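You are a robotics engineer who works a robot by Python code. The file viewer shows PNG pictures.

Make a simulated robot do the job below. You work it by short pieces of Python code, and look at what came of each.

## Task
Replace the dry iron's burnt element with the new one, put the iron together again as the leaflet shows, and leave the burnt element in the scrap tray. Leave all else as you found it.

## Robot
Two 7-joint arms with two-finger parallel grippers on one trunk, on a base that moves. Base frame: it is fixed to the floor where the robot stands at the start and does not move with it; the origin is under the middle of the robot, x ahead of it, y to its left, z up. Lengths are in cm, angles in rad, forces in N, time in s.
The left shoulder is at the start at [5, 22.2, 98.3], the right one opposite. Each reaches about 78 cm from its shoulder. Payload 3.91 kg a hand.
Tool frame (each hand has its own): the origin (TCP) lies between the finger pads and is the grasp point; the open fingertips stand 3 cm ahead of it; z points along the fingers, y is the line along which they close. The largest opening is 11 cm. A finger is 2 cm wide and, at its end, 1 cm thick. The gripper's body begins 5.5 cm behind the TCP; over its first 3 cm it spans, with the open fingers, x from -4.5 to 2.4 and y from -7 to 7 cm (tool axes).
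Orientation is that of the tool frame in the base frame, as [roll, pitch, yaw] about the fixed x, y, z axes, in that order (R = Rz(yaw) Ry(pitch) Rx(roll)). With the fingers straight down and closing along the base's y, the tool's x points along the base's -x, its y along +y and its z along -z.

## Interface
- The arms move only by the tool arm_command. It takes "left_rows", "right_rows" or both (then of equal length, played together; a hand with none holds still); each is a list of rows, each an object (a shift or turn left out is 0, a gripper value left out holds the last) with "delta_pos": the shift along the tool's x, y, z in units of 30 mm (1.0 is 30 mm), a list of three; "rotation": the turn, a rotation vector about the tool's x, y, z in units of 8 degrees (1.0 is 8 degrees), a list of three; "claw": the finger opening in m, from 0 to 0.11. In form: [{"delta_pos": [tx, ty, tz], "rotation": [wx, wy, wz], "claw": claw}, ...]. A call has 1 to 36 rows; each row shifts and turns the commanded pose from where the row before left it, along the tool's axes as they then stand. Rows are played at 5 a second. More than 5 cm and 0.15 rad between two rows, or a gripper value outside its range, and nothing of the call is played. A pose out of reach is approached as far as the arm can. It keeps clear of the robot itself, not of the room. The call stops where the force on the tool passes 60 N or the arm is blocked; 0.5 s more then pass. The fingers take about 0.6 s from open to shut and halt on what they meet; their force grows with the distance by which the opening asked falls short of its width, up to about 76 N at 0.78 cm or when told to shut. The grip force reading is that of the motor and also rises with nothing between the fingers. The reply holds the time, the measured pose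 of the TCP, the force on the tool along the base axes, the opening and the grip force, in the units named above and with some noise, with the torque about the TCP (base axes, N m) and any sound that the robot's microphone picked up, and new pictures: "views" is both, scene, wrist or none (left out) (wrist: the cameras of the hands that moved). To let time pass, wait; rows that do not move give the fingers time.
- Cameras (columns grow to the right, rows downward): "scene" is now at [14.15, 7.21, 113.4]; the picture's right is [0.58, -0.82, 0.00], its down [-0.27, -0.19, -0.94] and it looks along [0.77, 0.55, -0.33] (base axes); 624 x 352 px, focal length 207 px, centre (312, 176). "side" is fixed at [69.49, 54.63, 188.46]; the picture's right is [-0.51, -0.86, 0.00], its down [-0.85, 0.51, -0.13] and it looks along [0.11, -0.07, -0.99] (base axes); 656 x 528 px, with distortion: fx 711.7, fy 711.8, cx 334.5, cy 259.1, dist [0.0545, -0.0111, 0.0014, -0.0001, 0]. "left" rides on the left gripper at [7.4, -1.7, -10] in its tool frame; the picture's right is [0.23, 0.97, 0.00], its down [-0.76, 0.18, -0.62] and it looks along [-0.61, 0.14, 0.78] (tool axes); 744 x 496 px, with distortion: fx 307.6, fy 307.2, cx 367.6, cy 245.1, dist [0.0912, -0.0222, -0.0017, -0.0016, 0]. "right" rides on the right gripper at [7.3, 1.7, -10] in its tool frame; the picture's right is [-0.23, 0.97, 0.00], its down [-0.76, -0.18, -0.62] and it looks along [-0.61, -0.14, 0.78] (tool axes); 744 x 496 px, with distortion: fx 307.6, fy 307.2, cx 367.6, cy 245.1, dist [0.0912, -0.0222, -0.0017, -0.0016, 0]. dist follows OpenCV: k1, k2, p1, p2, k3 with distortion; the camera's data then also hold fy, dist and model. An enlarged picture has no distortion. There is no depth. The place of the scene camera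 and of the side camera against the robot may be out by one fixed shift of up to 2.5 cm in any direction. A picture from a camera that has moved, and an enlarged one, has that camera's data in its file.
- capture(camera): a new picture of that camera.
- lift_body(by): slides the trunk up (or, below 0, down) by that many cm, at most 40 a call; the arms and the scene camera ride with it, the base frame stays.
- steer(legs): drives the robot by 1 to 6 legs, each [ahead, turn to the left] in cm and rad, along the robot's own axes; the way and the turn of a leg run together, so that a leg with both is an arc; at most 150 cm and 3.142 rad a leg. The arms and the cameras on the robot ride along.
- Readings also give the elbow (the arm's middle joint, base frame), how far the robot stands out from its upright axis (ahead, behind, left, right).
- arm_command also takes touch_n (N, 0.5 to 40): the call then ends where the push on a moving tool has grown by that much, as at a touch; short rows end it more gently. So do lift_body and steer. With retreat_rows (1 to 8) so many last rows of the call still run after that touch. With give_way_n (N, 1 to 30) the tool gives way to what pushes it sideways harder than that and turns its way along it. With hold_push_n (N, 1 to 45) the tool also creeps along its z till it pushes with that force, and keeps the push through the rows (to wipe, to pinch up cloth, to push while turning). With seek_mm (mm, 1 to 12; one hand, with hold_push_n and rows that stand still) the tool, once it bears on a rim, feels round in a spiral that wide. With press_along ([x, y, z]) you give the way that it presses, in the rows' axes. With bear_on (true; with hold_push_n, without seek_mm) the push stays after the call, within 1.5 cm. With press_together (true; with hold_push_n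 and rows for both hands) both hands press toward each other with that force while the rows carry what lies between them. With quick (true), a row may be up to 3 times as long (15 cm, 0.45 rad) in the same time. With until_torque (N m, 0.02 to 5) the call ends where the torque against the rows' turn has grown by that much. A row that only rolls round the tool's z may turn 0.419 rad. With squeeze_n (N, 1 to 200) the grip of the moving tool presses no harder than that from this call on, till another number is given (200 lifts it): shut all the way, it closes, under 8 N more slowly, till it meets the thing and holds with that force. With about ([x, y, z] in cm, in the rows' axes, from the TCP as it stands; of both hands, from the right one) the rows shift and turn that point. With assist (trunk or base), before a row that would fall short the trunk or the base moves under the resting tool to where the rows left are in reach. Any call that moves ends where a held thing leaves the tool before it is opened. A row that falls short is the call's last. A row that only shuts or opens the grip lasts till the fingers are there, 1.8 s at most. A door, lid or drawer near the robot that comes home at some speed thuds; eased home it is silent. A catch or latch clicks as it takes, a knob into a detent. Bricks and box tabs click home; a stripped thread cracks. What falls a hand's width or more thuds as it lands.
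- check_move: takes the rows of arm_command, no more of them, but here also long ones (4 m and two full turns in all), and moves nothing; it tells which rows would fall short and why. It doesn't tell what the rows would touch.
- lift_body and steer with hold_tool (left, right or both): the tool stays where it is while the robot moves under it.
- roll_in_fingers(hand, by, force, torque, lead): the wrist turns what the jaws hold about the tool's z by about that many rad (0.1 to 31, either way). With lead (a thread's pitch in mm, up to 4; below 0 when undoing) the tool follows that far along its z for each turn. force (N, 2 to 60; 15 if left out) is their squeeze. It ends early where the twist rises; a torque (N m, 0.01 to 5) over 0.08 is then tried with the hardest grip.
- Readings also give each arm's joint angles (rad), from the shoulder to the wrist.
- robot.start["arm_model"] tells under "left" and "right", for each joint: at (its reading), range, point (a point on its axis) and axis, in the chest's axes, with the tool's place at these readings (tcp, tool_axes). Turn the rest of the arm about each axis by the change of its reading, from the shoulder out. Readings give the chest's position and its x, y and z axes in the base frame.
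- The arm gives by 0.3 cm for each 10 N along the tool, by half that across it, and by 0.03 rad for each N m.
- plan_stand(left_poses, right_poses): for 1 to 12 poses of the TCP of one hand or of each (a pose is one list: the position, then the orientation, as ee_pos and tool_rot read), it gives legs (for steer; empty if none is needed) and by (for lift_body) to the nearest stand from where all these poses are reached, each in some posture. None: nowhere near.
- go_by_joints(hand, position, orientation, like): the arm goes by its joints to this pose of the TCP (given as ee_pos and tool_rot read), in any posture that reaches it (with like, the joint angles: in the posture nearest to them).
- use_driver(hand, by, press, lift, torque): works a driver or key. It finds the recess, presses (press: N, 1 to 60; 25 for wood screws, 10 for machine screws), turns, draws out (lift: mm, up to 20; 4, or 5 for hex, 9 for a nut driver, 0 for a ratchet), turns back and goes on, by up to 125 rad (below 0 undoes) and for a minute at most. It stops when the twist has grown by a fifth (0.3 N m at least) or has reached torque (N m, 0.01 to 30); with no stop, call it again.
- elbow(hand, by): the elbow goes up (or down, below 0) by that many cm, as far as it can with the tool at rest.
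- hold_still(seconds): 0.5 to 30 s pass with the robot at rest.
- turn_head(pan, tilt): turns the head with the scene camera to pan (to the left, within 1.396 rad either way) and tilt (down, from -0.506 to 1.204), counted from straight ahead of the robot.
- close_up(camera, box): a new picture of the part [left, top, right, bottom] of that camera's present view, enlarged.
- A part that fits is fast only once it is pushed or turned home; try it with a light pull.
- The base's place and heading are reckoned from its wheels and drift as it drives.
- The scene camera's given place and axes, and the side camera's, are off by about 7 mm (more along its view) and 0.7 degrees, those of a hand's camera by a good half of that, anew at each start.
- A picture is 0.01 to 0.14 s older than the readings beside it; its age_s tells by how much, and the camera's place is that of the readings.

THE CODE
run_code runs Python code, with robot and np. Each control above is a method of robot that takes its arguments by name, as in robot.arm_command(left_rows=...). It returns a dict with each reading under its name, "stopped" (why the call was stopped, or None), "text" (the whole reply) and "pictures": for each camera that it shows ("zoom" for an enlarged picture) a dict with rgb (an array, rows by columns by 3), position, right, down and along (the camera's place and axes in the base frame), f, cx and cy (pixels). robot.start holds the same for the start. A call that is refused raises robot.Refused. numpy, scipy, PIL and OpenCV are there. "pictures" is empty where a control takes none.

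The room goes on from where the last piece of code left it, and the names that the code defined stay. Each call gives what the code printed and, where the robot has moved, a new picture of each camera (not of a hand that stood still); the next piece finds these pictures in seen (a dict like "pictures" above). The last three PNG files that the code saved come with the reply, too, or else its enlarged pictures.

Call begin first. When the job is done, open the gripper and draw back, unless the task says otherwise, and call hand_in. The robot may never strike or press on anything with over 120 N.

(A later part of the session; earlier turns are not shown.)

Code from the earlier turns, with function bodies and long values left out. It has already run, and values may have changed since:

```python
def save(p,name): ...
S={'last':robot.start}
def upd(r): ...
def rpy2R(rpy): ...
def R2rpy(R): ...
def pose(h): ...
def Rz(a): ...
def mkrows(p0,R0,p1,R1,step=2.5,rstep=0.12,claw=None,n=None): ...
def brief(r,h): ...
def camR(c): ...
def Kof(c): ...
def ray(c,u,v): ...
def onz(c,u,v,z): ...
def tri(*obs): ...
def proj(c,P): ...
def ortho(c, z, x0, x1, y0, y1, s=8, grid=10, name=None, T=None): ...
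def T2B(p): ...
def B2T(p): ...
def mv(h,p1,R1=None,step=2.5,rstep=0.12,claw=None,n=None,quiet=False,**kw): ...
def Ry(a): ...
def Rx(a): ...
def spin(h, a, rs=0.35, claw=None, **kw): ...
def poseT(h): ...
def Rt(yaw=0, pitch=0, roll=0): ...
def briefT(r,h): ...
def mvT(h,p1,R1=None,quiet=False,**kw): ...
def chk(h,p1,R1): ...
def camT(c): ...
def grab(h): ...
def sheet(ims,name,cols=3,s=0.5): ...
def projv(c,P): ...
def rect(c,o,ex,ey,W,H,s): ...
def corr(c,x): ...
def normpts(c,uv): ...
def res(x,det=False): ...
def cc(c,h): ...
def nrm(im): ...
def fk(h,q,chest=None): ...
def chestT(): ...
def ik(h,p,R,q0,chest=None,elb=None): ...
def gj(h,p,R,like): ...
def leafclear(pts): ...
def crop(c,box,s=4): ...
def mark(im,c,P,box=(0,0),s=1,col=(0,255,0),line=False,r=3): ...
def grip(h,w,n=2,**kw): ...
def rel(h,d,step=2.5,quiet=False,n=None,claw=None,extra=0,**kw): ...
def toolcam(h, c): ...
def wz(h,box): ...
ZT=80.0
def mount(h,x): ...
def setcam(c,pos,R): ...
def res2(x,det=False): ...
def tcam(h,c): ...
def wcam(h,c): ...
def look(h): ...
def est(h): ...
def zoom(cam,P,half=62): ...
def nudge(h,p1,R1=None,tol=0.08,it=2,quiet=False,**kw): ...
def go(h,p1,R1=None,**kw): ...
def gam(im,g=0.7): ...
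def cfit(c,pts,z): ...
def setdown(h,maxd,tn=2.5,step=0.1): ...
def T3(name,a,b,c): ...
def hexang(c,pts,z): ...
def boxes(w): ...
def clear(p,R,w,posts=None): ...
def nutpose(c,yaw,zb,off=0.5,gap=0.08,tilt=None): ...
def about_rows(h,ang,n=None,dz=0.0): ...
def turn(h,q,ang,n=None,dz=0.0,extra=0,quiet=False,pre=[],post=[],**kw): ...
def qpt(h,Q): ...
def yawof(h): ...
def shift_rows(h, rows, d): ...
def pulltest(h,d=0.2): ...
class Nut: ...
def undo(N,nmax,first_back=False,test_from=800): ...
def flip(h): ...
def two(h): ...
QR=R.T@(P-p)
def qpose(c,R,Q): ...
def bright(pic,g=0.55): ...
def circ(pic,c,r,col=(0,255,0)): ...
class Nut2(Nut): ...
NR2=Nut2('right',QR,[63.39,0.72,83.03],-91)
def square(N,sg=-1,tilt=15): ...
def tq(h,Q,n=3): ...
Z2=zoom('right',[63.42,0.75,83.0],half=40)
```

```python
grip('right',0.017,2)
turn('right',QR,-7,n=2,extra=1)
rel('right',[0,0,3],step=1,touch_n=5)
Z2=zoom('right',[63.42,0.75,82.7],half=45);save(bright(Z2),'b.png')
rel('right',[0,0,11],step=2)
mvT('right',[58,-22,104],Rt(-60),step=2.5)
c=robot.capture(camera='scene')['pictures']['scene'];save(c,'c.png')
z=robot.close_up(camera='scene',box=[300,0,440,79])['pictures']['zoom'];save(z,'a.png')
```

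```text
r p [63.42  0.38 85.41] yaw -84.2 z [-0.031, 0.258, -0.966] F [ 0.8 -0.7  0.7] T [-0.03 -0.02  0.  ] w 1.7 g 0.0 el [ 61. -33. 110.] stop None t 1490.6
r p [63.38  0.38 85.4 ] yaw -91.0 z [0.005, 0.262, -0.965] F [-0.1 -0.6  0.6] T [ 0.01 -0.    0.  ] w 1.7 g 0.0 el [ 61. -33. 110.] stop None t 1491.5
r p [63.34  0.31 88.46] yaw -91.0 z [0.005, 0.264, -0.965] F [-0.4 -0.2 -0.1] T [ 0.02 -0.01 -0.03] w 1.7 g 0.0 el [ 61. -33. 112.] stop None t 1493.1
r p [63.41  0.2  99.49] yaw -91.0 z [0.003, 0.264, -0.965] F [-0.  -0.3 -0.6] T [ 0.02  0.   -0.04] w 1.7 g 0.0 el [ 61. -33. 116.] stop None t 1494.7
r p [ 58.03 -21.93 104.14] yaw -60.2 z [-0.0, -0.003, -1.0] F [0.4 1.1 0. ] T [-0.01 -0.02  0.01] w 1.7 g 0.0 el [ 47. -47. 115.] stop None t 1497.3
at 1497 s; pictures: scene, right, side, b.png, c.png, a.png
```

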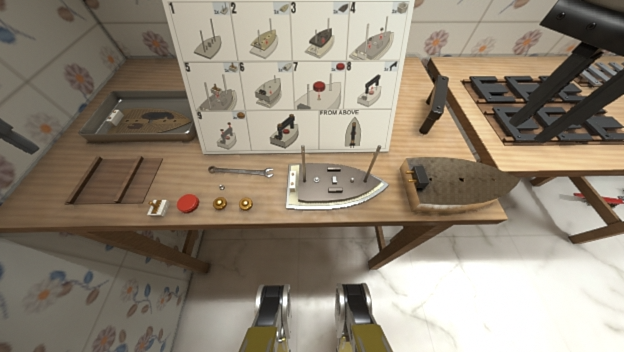

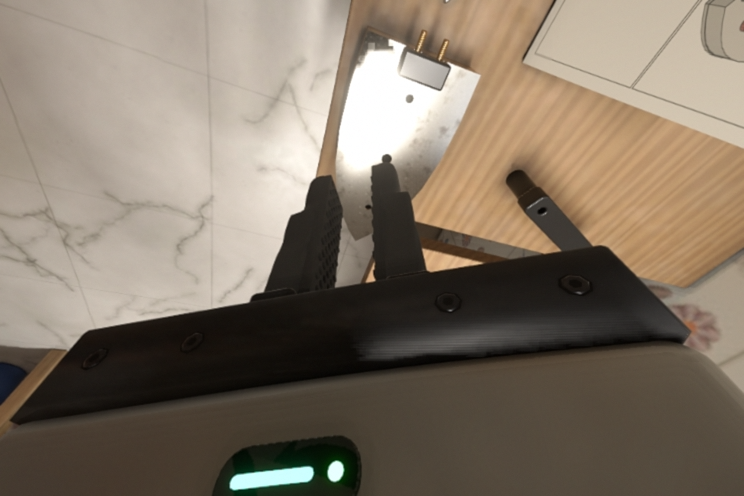

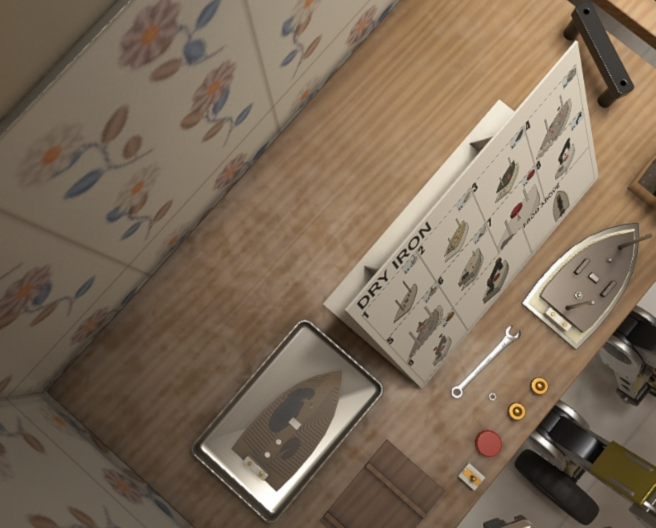

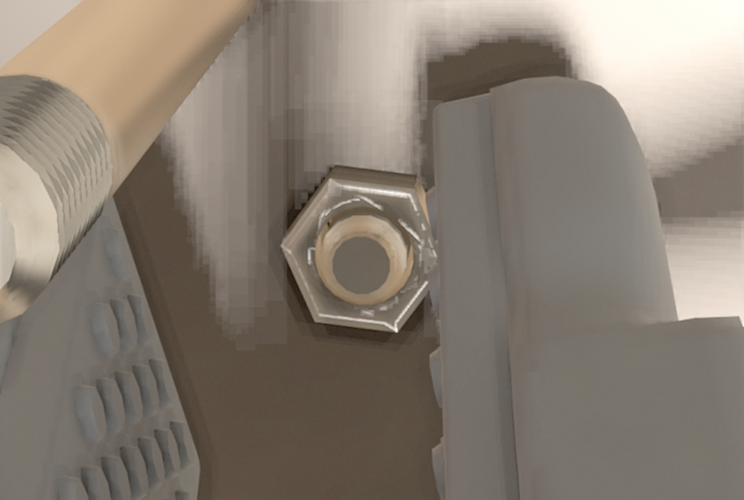

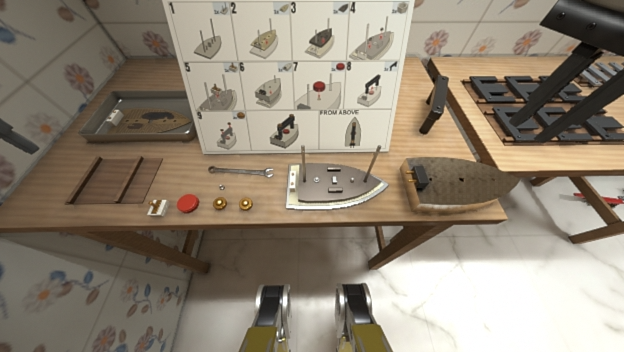

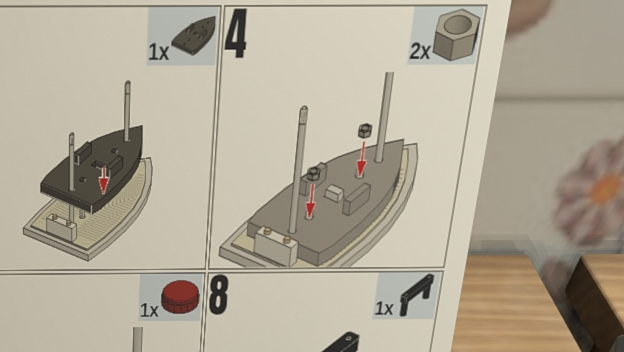

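```python
mvT('right',[52,-28,104],Rt(-60),step=2.5)
p,R=nutpose([63.33,20.05],89,ZT)
mvT('left',[62,22,98],R,step=2.5,claw=0.019)
go('left',p+[0,0,4],R,step=2)
go('left',p+[0,0,1.2],R,step=1,touch_n=4)
Z1=zoom('left',[63.33,20.05,80.4],half=50);save(bright(Z1,0.8),'a.png')
```

```text
r p [ 51.83 -27.92 103.83] yaw -60.2 z [0.002, -0.002, -1.0] F [ 0.8 -0.2  0.2] T [0.   0.01 0.  ] w 1.7 g 0.0 el [ 37. -50. 112.] stop None t 1498.6
l p [62.08 22.17 98.  ] yaw 89.0 z [-0.008, -0.258, -0.966] F [0.  0.4 0.1] T [-0.03  0.02 -0.03] w 1.89 g 0.1 el [ 46.  51. 115.] stop None t 1500.5
l p [63.36 20.39 87.2 ] yaw 88.9 z [0.0, -0.26, -0.966] F [0.1 0.2 0.2] T [ 0.02 -0.01  0.03] w 1.89 g 0.0 el [ 49.  49. 113.] stop None t 1503.5
   est [63.33 20.34 87.19]
l p [63.44 20.46 84.4 ] yaw 89.1 z [0.0, -0.262, -0.965] F [0.  0.1 0.3] T [-0.03 -0.03  0.08] w 1.89 g 0.1 el [ 49.  49. 112.] stop None t 1506.0
   est [63.34 20.37 84.42]
at 1506 s; pictures: scene, right, left, side, a.png
```

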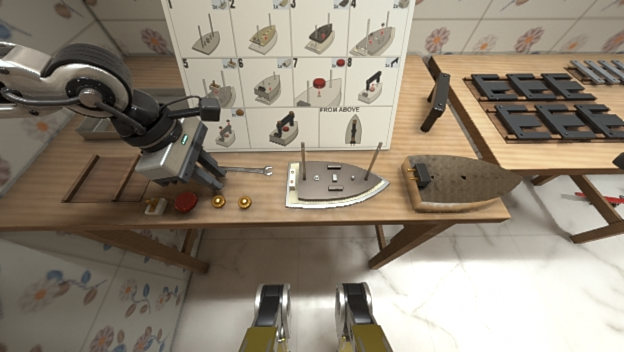

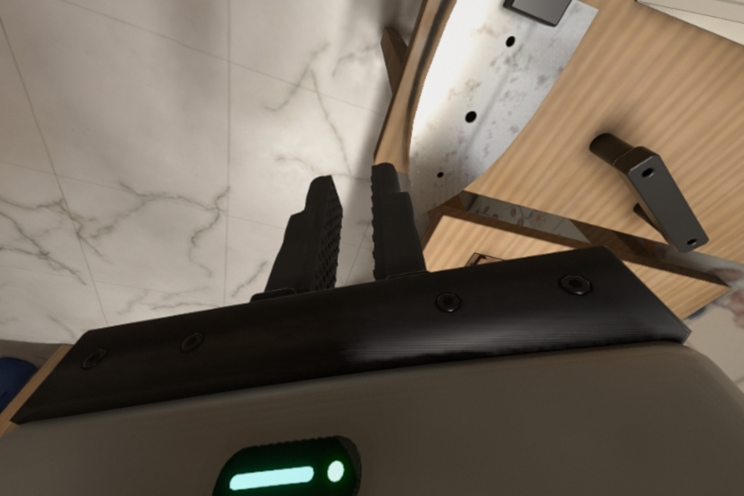

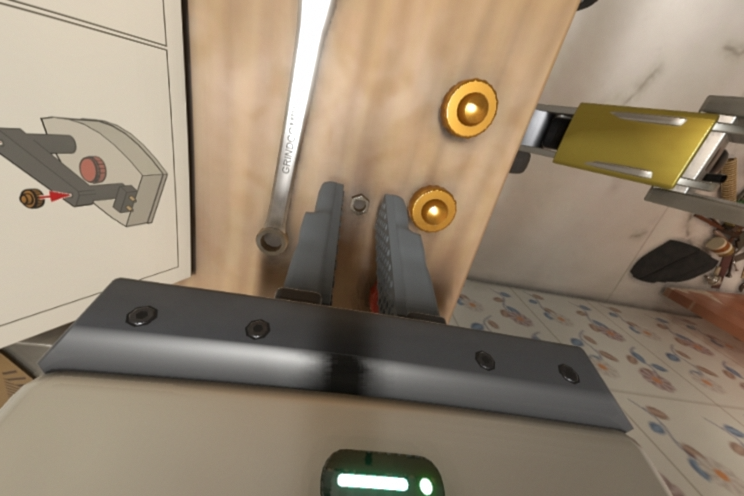

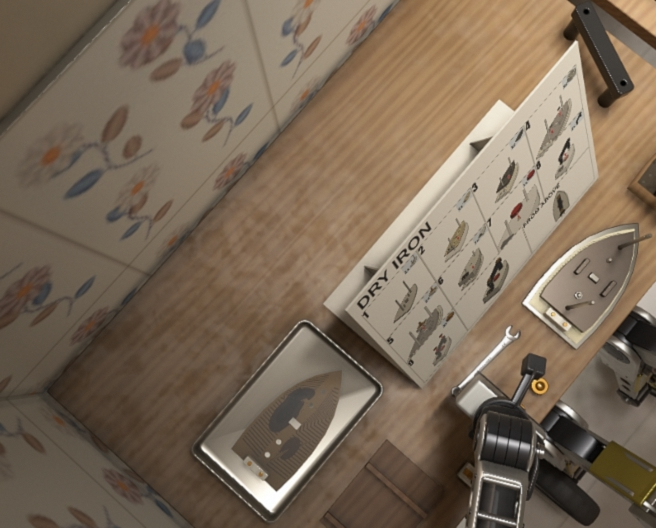

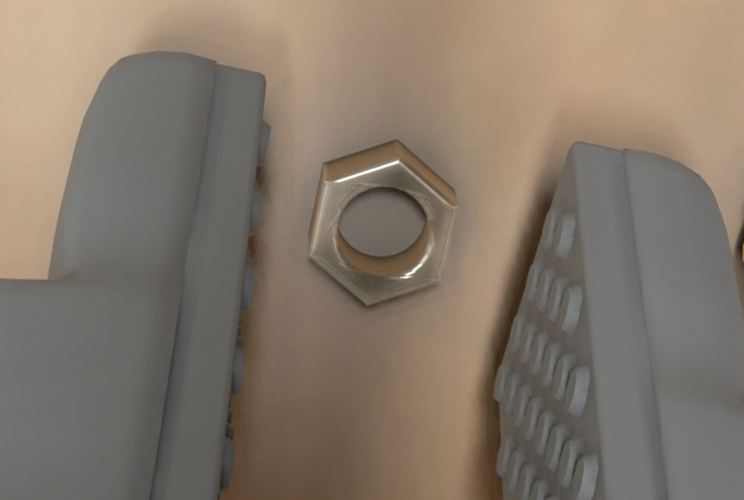

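```python
pts=[(399,158),(457,206),(440,284),(367,307),(309,257),(325,181)]
m,a,rr=hexang(Z1,pts,80.5);print(m,a,rr)
yw=89+((a+30-(-1)+30)%60-30);print(yw)
p,R=nutpose(m,yw,ZT)
go('left',p+[0,0,0.4],R,step=0.5)
setdown('left',0.8,2.5,0.1)
print(est('left')[0],p)
Z1=zoom('left',[m[0],m[1],80.3],half=45);save(Z1,'a.png')
```

```text
[63.28 19.89 80.5 ] 29.64554100933683 0.5639414633173979
89.64554100933682
l p [63.43 20.3  83.53] yaw 89.8 z [-0.004, -0.262, -0.965] F [ 0.3  0.7 -0.5] T [-0.03  0.01  0.  ] w 1.89 g 0.1 el [ 50.  49. 112.] stop None t 1508.1
   est [63.37 20.29 83.52]
l p [63.4  20.43 83.24] yaw 89.8 z [-0.004, -0.262, -0.965] F [ 0.4  0.1 -1.1] T [ 0.01 -0.   -0.02] w 1.89 g 0.0 el [ 50.  49. 111.] stop None t 1510.4
   touched stopped in row 7 (left hand): the force on the tool changed 
[63.33 20.3  83.18] [63.28 20.2  83.24]
at 1510 s; pictures: scene, left, side, a.png
```

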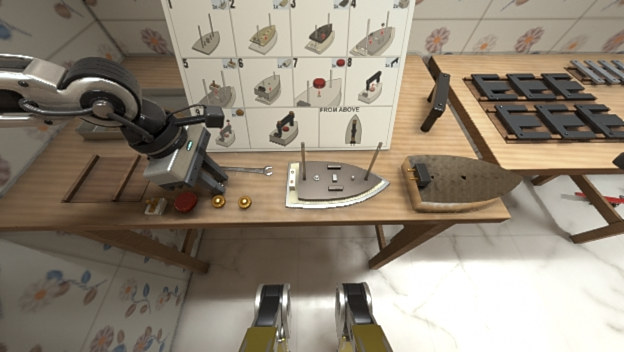

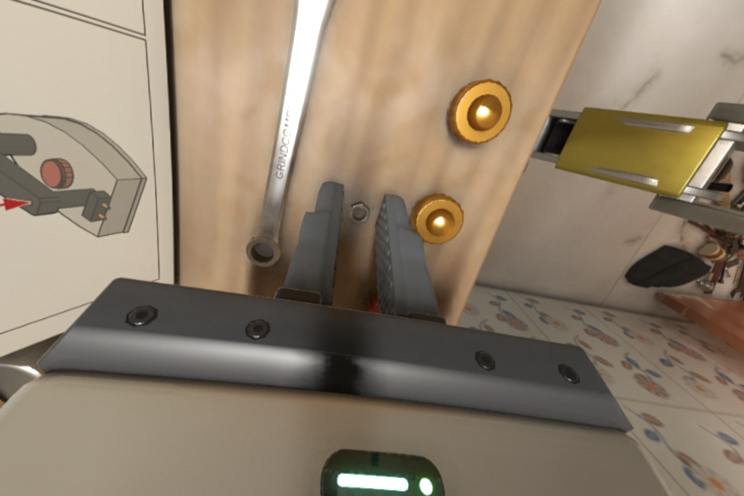

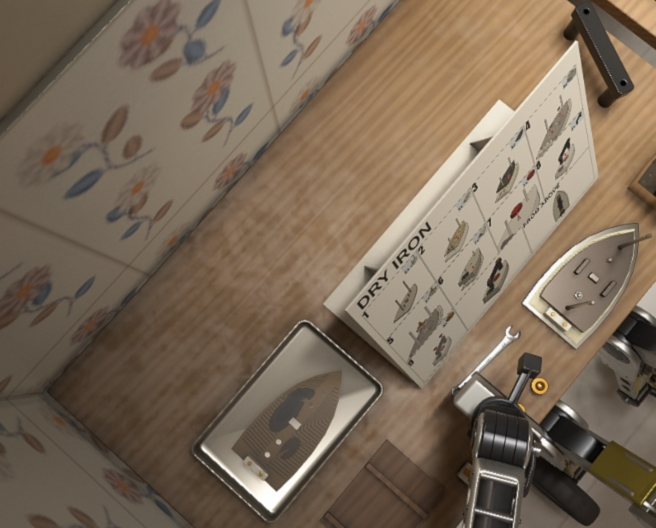

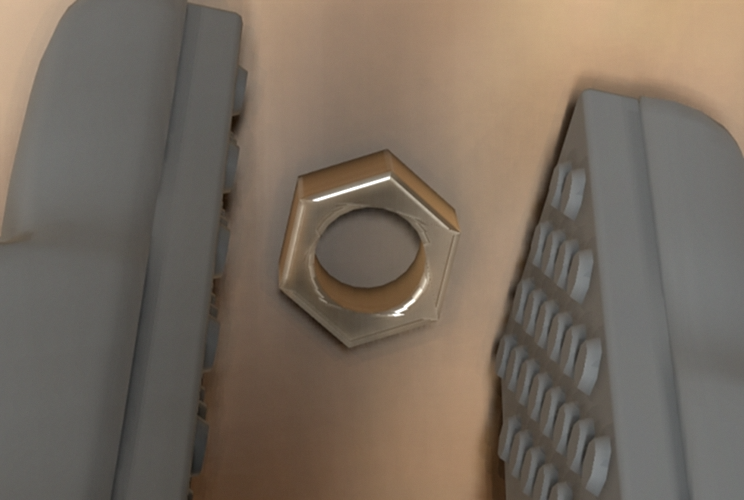

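```python
P=onz(Z1,371,261,80.5);p,R=Z1['tool'];print(P,R.T@(P-p))
rel('left',[0,-0.06,0.05],n=1,extra=1)
grip('left',0.0,2,squeeze_n=30)
Z1=zoom('left',[m[0],m[1],80.3],half=45);save(bright(Z1,0.8),'a.png')
rel('left',[0,0,1.0],step=0.5,extra=1)
Z2=zoom('left',[m[0],m[1],81.3],half=45);save(bright(Z2,0.8),'b.png')
```

```text
[63.29 19.9  80.5 ] [-0.31  0.03  2.7 ]
l p [63.35 20.31 83.18] yaw 89.9 z [-0.004, -0.262, -0.965] F [-0.2  0.1 -0.3] T [ 0.01 -0.   -0.02] w 1.89 g 0.1 el [ 50.  49. 111.] stop None t 1510.9
l p [63.35 20.3  83.17] yaw 89.9 z [-0.004, -0.262, -0.965] F [ 0.4 -0.3  0.3] T [-0.01  0.    0.  ] w 0.93 g 27.2 el [ 50.  49. 111.] stop None t 1512.1
l p [63.4  20.23 84.21] yaw 89.9 z [-0.004, -0.262, -0.965] F [ 0.   0.4 -0.7] T [ 0.03 -0.    0.  ] w 0.93 g 27.3 el [ 50.  49. 111.] stop None t 1513.0
at 1513 s; pictures: scene, left, side, a.png, b.png
```

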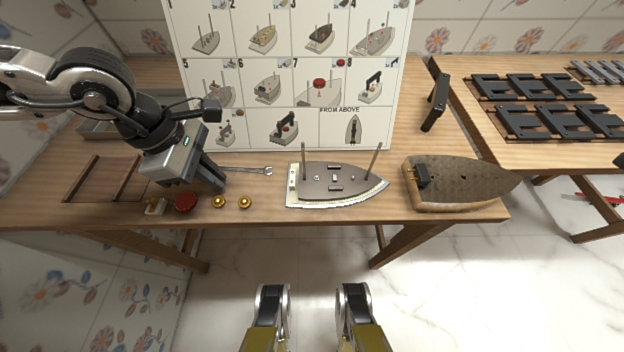

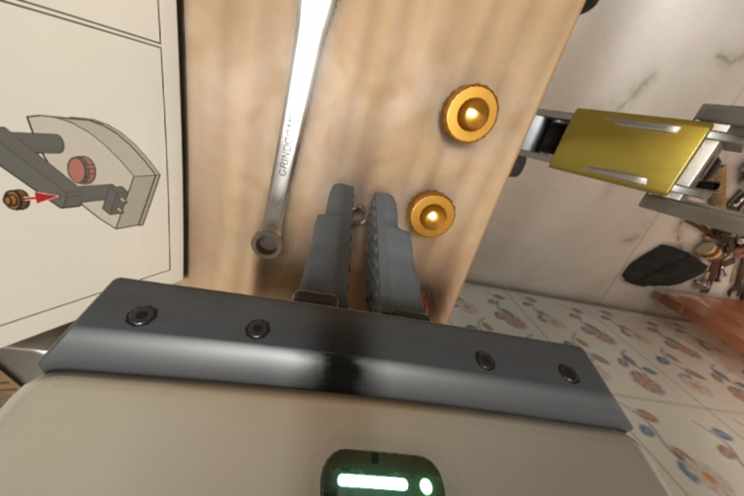

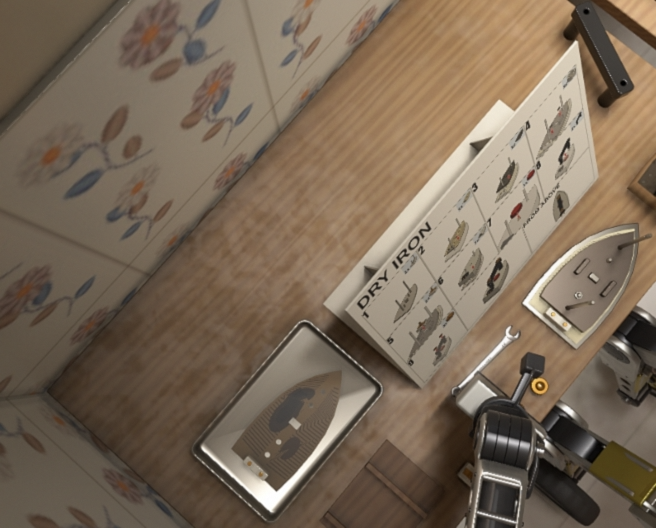

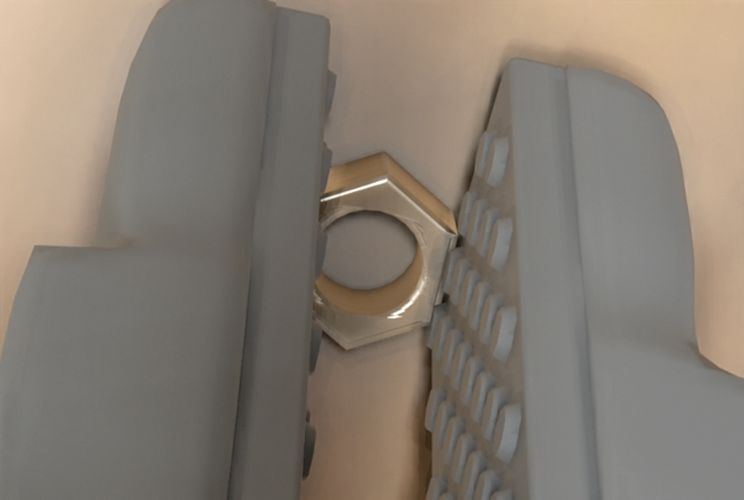

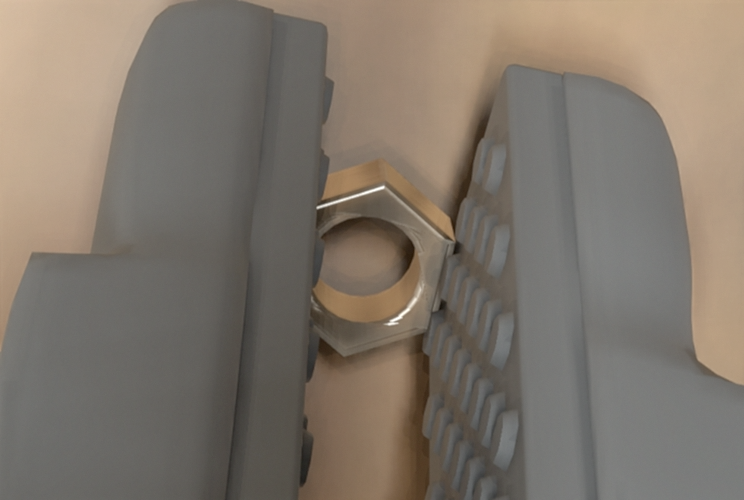

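```python
P=onz(Z1,369,263,80.5);p,R=Z1['tool'];QF=R.T@(P-p);RNF=R.copy();print(QF)
pt=qpose([63.25,-6.3,84.0],RNF,QF);print(pt,[clear(pt+[0,0,d],RNF,1.0) for d in (-1.3,0,3,6,9)])
rel('left',[0,0,14],step=2)
mvT('left',[pt[0],pt[1],98.4],RNF,step=2)
go('left',[pt[0],pt[1],93],RNF,step=1.5,touch_n=5)
go('left',pt+[0,0,1.2],RNF,step=1,touch_n=5)
Z1=zoom('left',[63.25,-6.3,83.5],half=50);save(circ(bright(Z1),[63.25,-6.3,83.05],0.2),'a.png')
```

```text
[-0.42  0.    2.67]
[63.26 -6.01 86.69] [[(np.float64(2.16), 1), (np.float64(0.92), 3)], [(np.float64(2.5), 1), (np.float64(0.92), 3)], [(np.float64(3.34), 1), (np.float64(0.92), 3)], [(np.float64(5.3), 1), (np.float64(0.92), 3)], [(np.float64(7.91), 1), (np.float64(1.13), 6)]]
l p [63.52 20.28 98.42] yaw 89.9 z [-0.004, -0.262, -0.965] F [0.3 0.8 0.9] T [-0.04  0.   -0.01] w 0.93 g 27.3 el [ 48.  50. 116.] stop None t 1514.8
l p [62.93 -6.09 98.2 ] yaw 89.9 z [-0.006, -0.26, -0.966] F [-0.4  0.3  0. ] T [ 0.01 -0.03  0.04] w 0.93 g 27.4 el [ 62.  27. 121.] stop None t 1518.1
l p [63.31 -6.03 92.91] yaw 89.9 z [-0.003, -0.26, -0.966] F [ 0.9 -0.8  1.4] T [-0.02 -0.02  0.01] w 0.93 g 26.7 el [ 63.  27. 118.] stop None t 1521.5
   est [63.22 -6.03 92.95]
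l p [63.37 -5.95 87.78] yaw 89.8 z [-0.01, -0.266, -0.964] F [-0.6 -0.6 -0.9] T [ 0.01 -0.01  0.02] w 0.93 g 27.3 el [ 63.  26. 116.] stop None t 1525.2
   est [63.31 -5.96 87.81]
at 1525 s; pictures: scene, left, side, a.png
```

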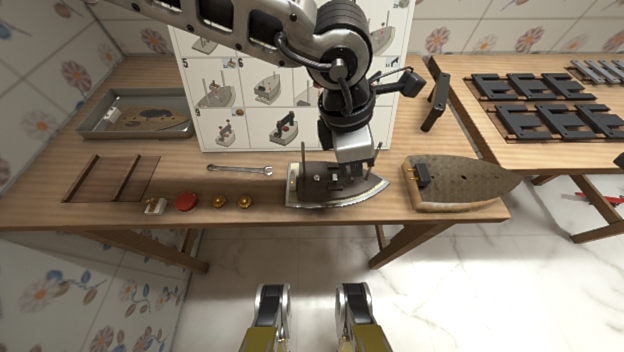

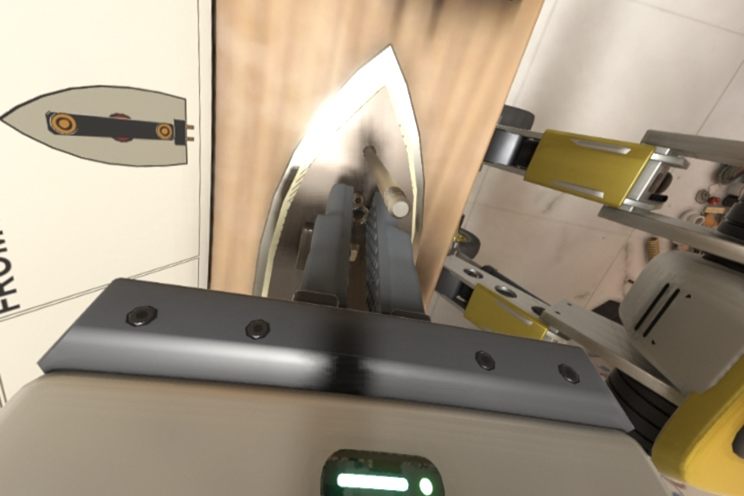

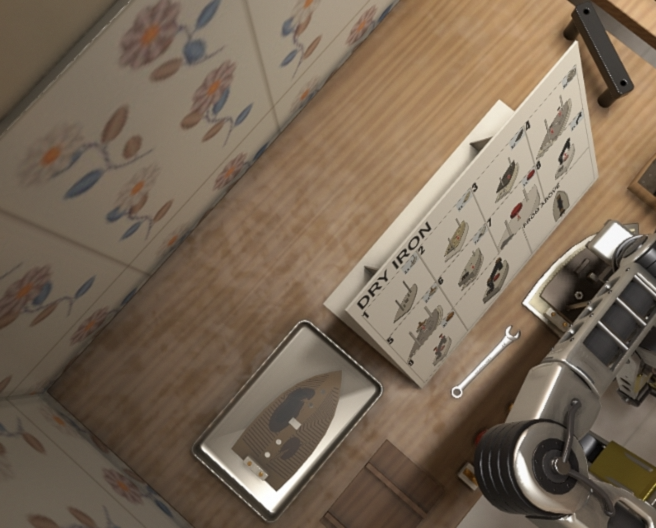

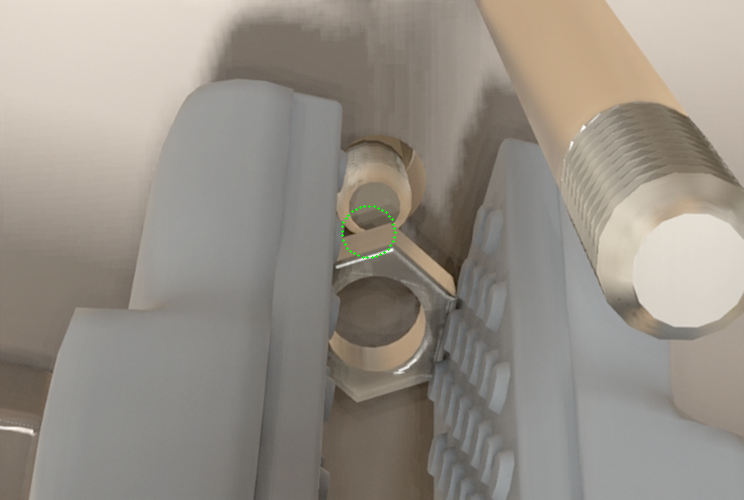

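```python
Ps=onz(Z1,375,207,83.05);print(Ps);ZA=Z1
pt=qpose([Ps[0],Ps[1],83.85],RNF,QF)
go('left',pt,RNF,step=0.3,touch_n=3)
Z2=zoom('left',[Ps[0],Ps[1],83.3],half=40)
p,R=Z2['tool'];print('nut top',p+R@QF)
save(circ(circ(bright(Z2),Ps,0.2),p+R@QF,0.3,(255,0,0)),'b.png')
```

```text
[63.24 -6.5  83.05]
l p [63.24 -6.14 86.51] yaw 89.7 z [-0.001, -0.262, -0.965] F [-0.5  0.6  0.3] T [ 0.01 -0.    0.  ] w 0.93 g 27.6 el [ 64.  26. 115.] stop None t 1527.9
   est [63.15 -6.16 86.52]
nut top [63.14 -6.45 83.83]
at 1528 s; pictures: scene, left, side, b.png
```

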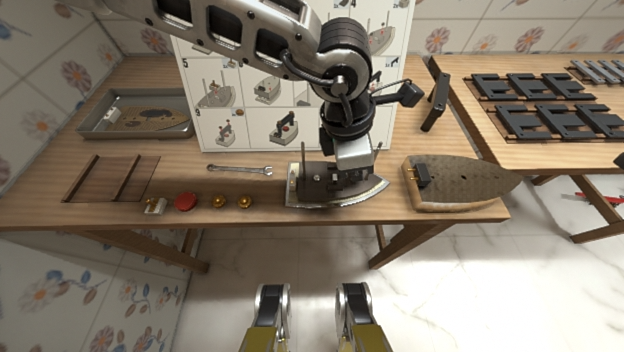

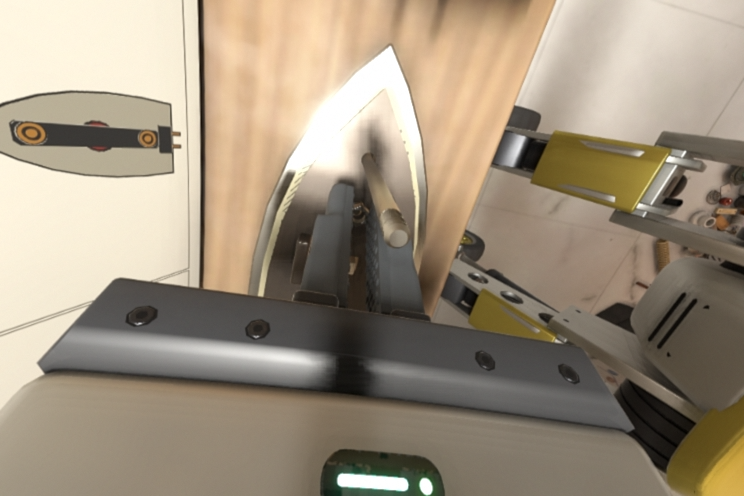

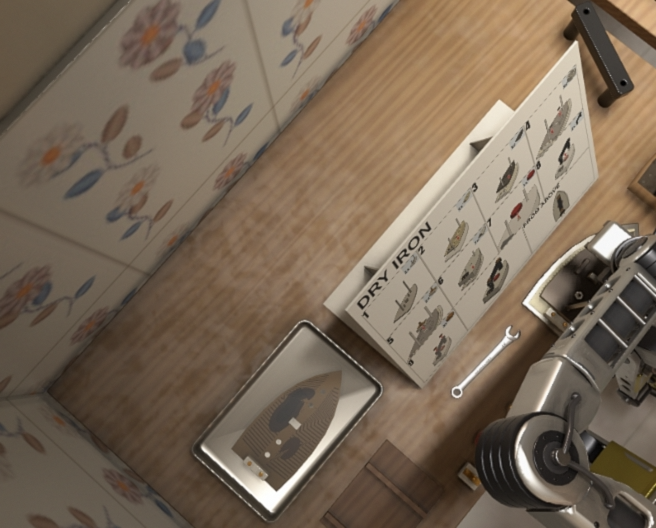

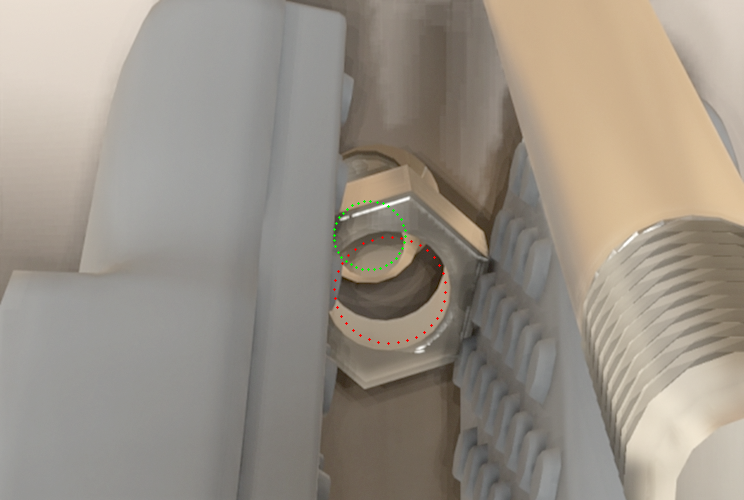

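```python
rel('left',[0.1,-0.04,-0.1],n=1,extra=2)
Z2=zoom('left',[Ps[0],Ps[1],83.3],half=40)
p,R=Z2['tool'];print('nut top',p+R@QF)
save(circ(circ(bright(Z2),Ps,0.2),p+R@QF,0.3,(255,0,0)),'a.png')
t=setdown('left',0.8,3,0.06)
Z2=zoom('left',[Ps[0],Ps[1],83.3],half=40)
p,R=Z2['tool'];print('nut top',p+R@QF,qpt('left',QF))
save(circ(circ(bright(Z2),Ps,0.2),p+R@QF,0.3,(255,0,0)),'b.png')
```

```text
l p [63.26 -6.14 86.5 ] yaw 89.6 z [-0.003, -0.262, -0.965] F [-0.4 -0.5  0.6] T [-0.03 -0.02  0.02] w 0.93 g 27.0 el [ 64.  26. 115.] stop None t 1528.5
nut top [63.15 -6.45 83.82]
l p [63.45 -6.18 86.05] yaw 89.6 z [-0.003, -0.262, -0.965] F [-0.1  0.3  0.5] T [-0.02  0.01  0.02] w 0.93 g 27.8 el [ 64.  26. 115.] stop None t 1531.5
   touched stopped in row 10 (left hand): the force on the tool changed
nut top [63.39 -6.53 83.36] [63.44 -6.47 83.36]
at 1532 s; pictures: scene, left, side, a.png, b.png
```

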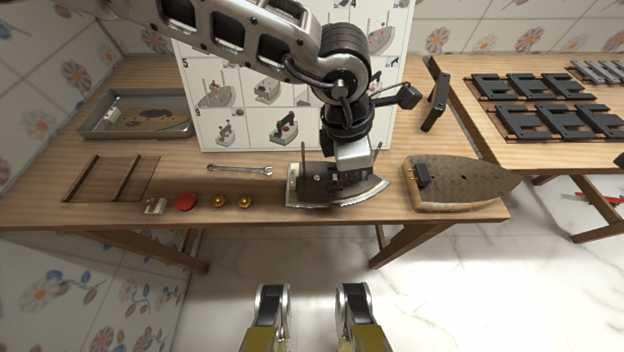

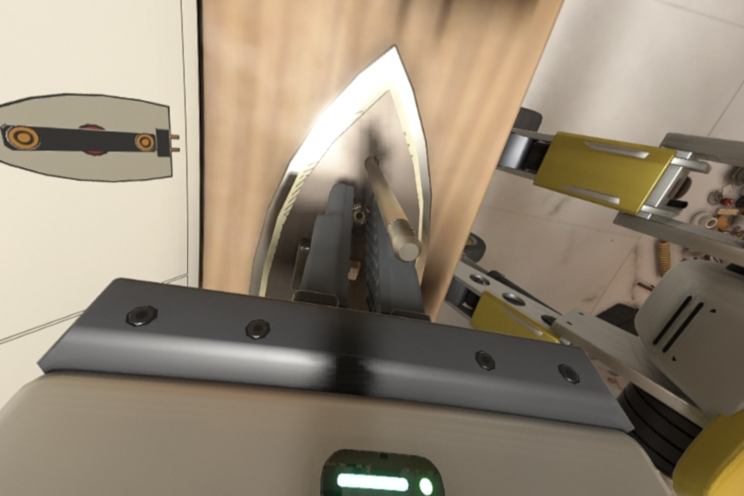

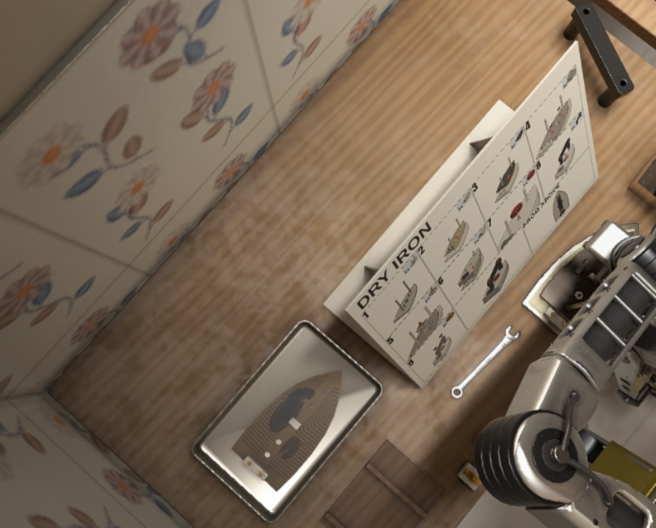

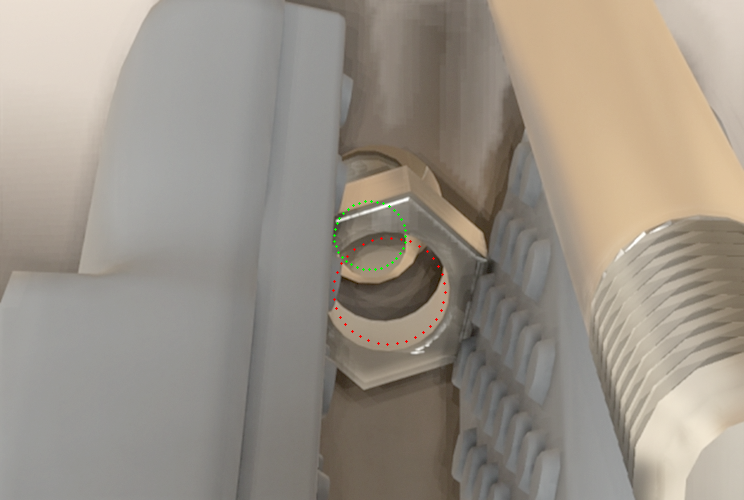

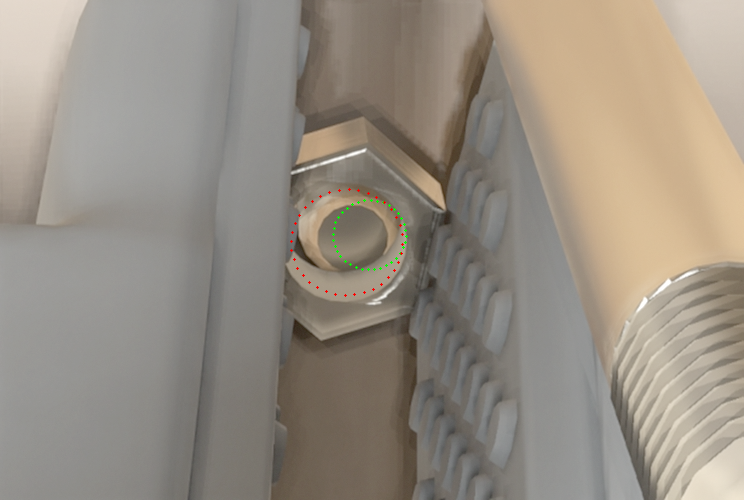

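```python
print(onz(Z2,352,238,83.05))
rel('left',[-0.08,0.02,0.0],n=1,extra=2)
t=setdown('left',0.45,3,0.05)
Z2=zoom('left',[Ps[0],Ps[1],83.3],half=40)
p,R=Z2['tool'];print('nut top',p+R@QF,qpt('left',QF))
save(circ(circ(bright(Z2),Ps,0.2),p+R@QF,0.3,(255,0,0)),'b.png')
```

```text
[63.33 -6.46 83.05]
l p [63.2  -6.18 86.11] yaw 89.6 z [-0.003, -0.262, -0.965] F [ 0.3  0.7 -1.6] T [-0.   -0.01 -0.01] w 0.93 g 27.4 el [ 64.  26. 115.] stop None t 1532.2
l p [63.3  -6.11 85.83] yaw 89.6 z [-0.003, -0.262, -0.965] F [-0.1  0.9  0.5] T [0.03 0.01 0.03] w 0.93 g 27.1 el [ 64.  25. 115.] stop None t 1534.5
   touched stopped in row 7 (left hand): the force on the tool changed 
nut top [63.16 -6.42 83.13] [63.29 -6.4  83.14]
at 1535 s; pictures: scene, side, b.png
```

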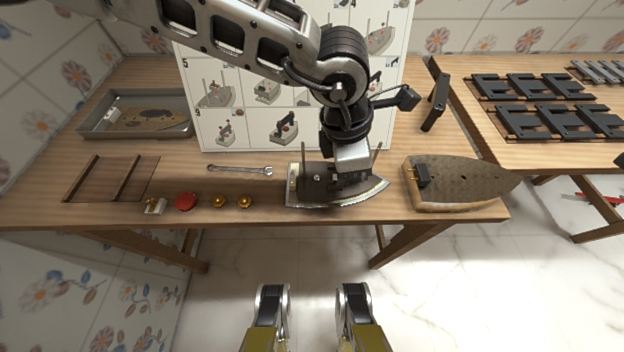

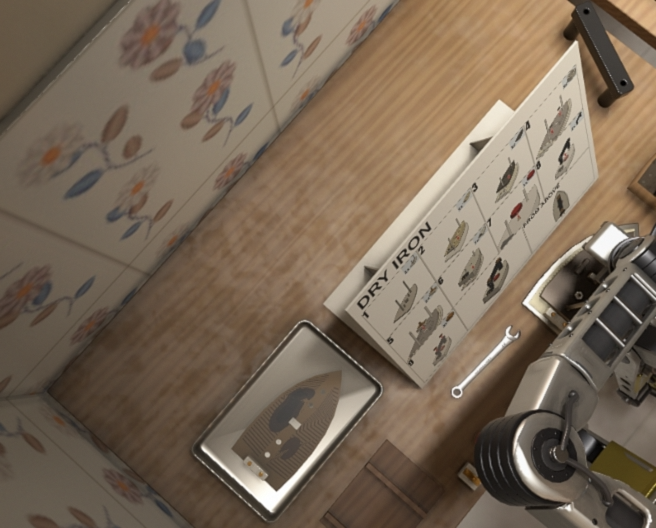

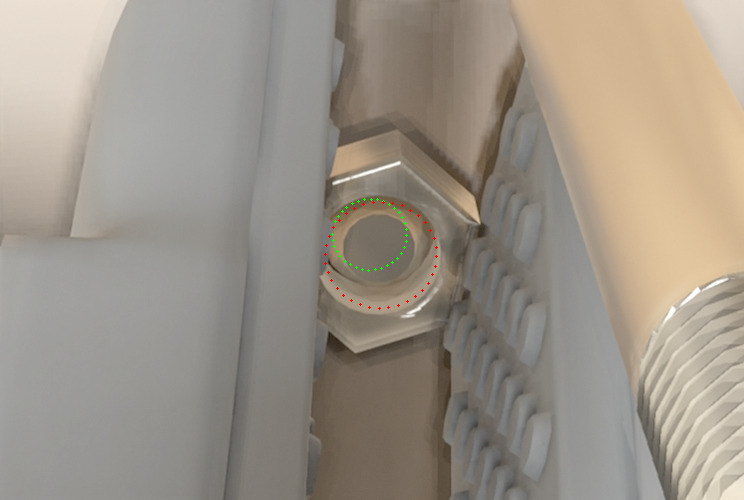

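```python
t=setdown('left',0.15,3,0.05)
NF2=Nut2('left',QF,[63.29,-6.42,83.05],89.6)
r=NF2.stroke(-1,30,until_torque=0.15)
print(pulltest('left',0.2))
r=rel('left',[0,0,-0.2],n=1,extra=2)
Z2=zoom('left',[Ps[0],Ps[1],83.1],half=40)
p,R=Z2['tool'];print('nut top',p+R@QF,qpt('left',QF))
save(bright(Z2),'b.png')
```

```text
l p [63.26 -6.09 85.72] yaw 89.6 z [-0.003, -0.26, -0.966] F [ 0.7 -0.4  0. ] T [-0.01  0.03  0.02] w 0.93 g 27.3 el [ 64.  25. 115.] stop None t 1536.2
   touched stopped in row 3 (left hand): the force on the tool changed 
ang -30 yaw 60 err [-0.1   0.02 -0.01] F [0.  2.2 0.8] Tz -0.03 w 0.93 g 27.6 elz 112.52 None []
(-4.63, np.float64(0.0))
l p [63.33 -6.16 85.72] yaw 60.0 z [-0.126, -0.22, -0.967] F [-0.3  3.6 -2.4] T [ 0.08 -0.01  0.02] w 0.93 g 28.0 el [ 64.  26. 113.] stop None t 1540.1
nut top [63.25 -6.4  83.02] [63.2  -6.39 83.03]
at 1540 s; pictures: scene, left, side, b.png
```

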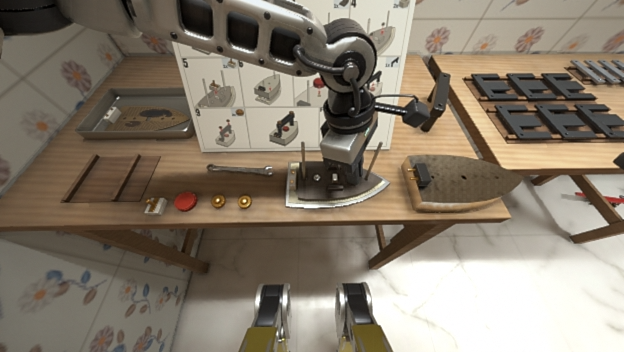

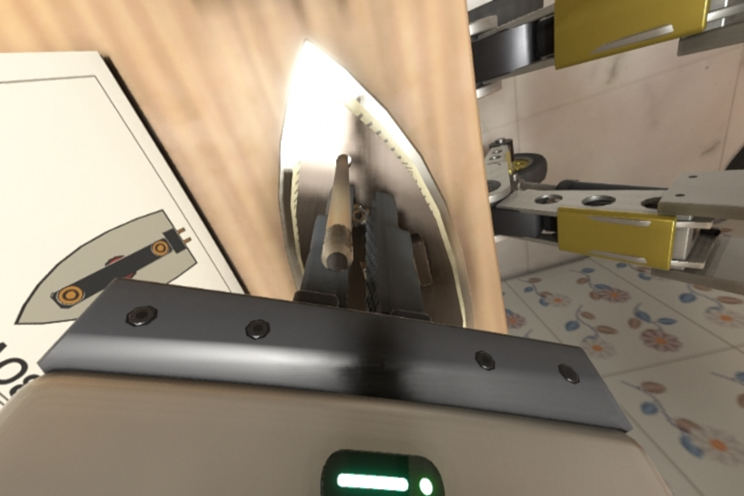

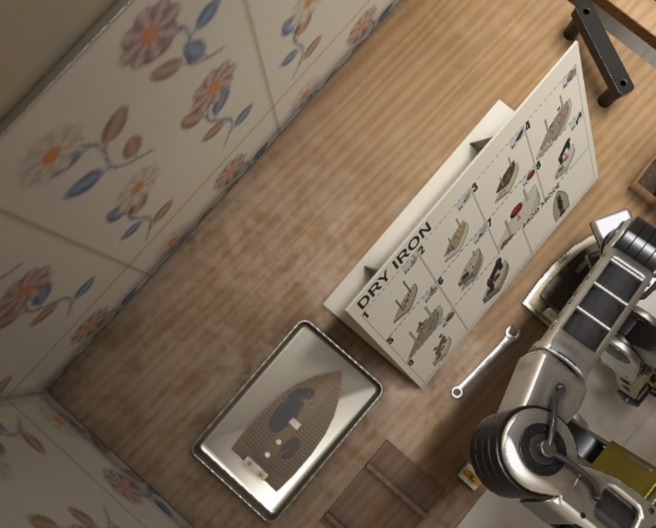

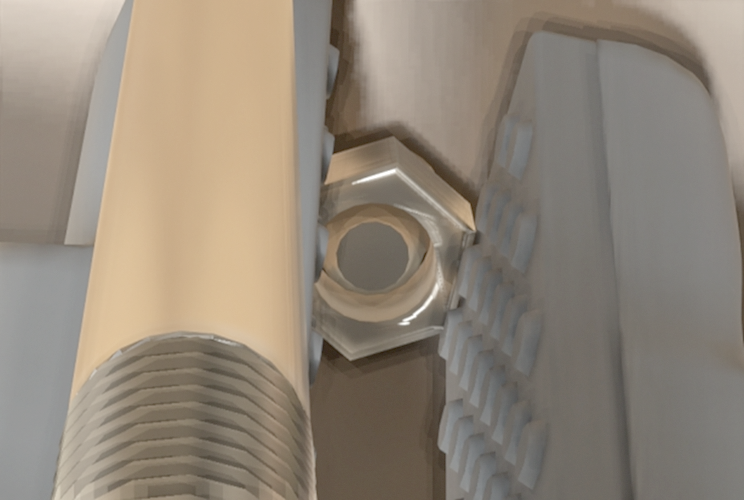

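```python
NF2=Nut2('left',QF,[63.26,-6.39,83.04],89.6);NF2.ang=-30;NF2.zmin=82.74
for i in range(11):
    NF2.back(-1)
    if i%3==2: square(NF2)
    r=NF2.stroke(-1,60,until_torque=0.15)
    if r['stopped'] or abs(r['left_torque'][2])>0.11: break
print(poseT('left')[1][:,2], S['last']['left_joint angles'],B2T(S['last']['left_elbow']))
Z2=zoom('left',[Ps[0],Ps[1],83.0],half=40)
save(bright(Z2),'b.png')
```

```text
ang -90 yaw 60 err [ 0.02 -0.01  0.05] F [-0.9  2.8  0. ] Tz -0.04 w 0.92 g 34.2 elz 112.52 None []
ang -150 yaw 59 err [-0.19 -0.02  0.09] F [-3.1  1.2  0.6] Tz 0.03 w 0.9 g 37.9 elz 112.76 None []
ang -211 yaw 60 err [ 0.05  0.05 -0.15] F [-1.6 -2.5 -0.4] Tz -0.02 w 0.93 g 33.6 elz 112.95 None []
ang -271 yaw 60 err [0.25 0.11 0.03] F [2.2 0.8 0.1] Tz 0.0 w 0.89 g 37.2 elz 113.2 None []
ang -331 yaw 60 err [ 0.12  0.08 -0.02] F [ 2.3  0.3 -0.2] Tz 0.0 w 0.89 g 37.8 elz 113.61 None []
ang -391 yaw 60 err [0.01 0.05 0.09] F [ 1.6  0.7 -0.4] Tz -0.02 w 0.89 g 37.6 elz 113.96 None []
ang -451 yaw 59 err [-0.06  0.09 -0.09] F [ 2.1 -0.4 -0.1] Tz -0.02 w 0.91 g 37.4 elz 113.92 None []
ang -511 yaw 60 err [-0.06 -0.1  -0.02] F [-2.2  0.2 -0.2] Tz 0.0 w 0.91 g 37.6 elz 114.23 None []
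ang -571 yaw 60 err [ 0.02  0.03 -0.12] F [ 4.1 -0.2  0.4] Tz 0.04 w 0.91 g 37.0 elz 114.86 None []
ang -631 yaw 60 err [ 0.03  0.22 -0.  ] F [3.  0.2 0.5] Tz 0.03 w 0.92 g 36.8 elz 115.12 None []
ang -691 yaw 60 err [-0.01 -0.03  0.04] F [-0.5 -0.9 -0.2] Tz -0.01 w 0.89 g 36.7 elz 114.7 None []
[-0.14 -0.22 -0.97] [1.737, 0.101, -1.967, 1.717, -1.283, 0.956, -0.62] [ 63.66  24.77 114.7 ]
at 1602 s; pictures: scene, side, b.png
```

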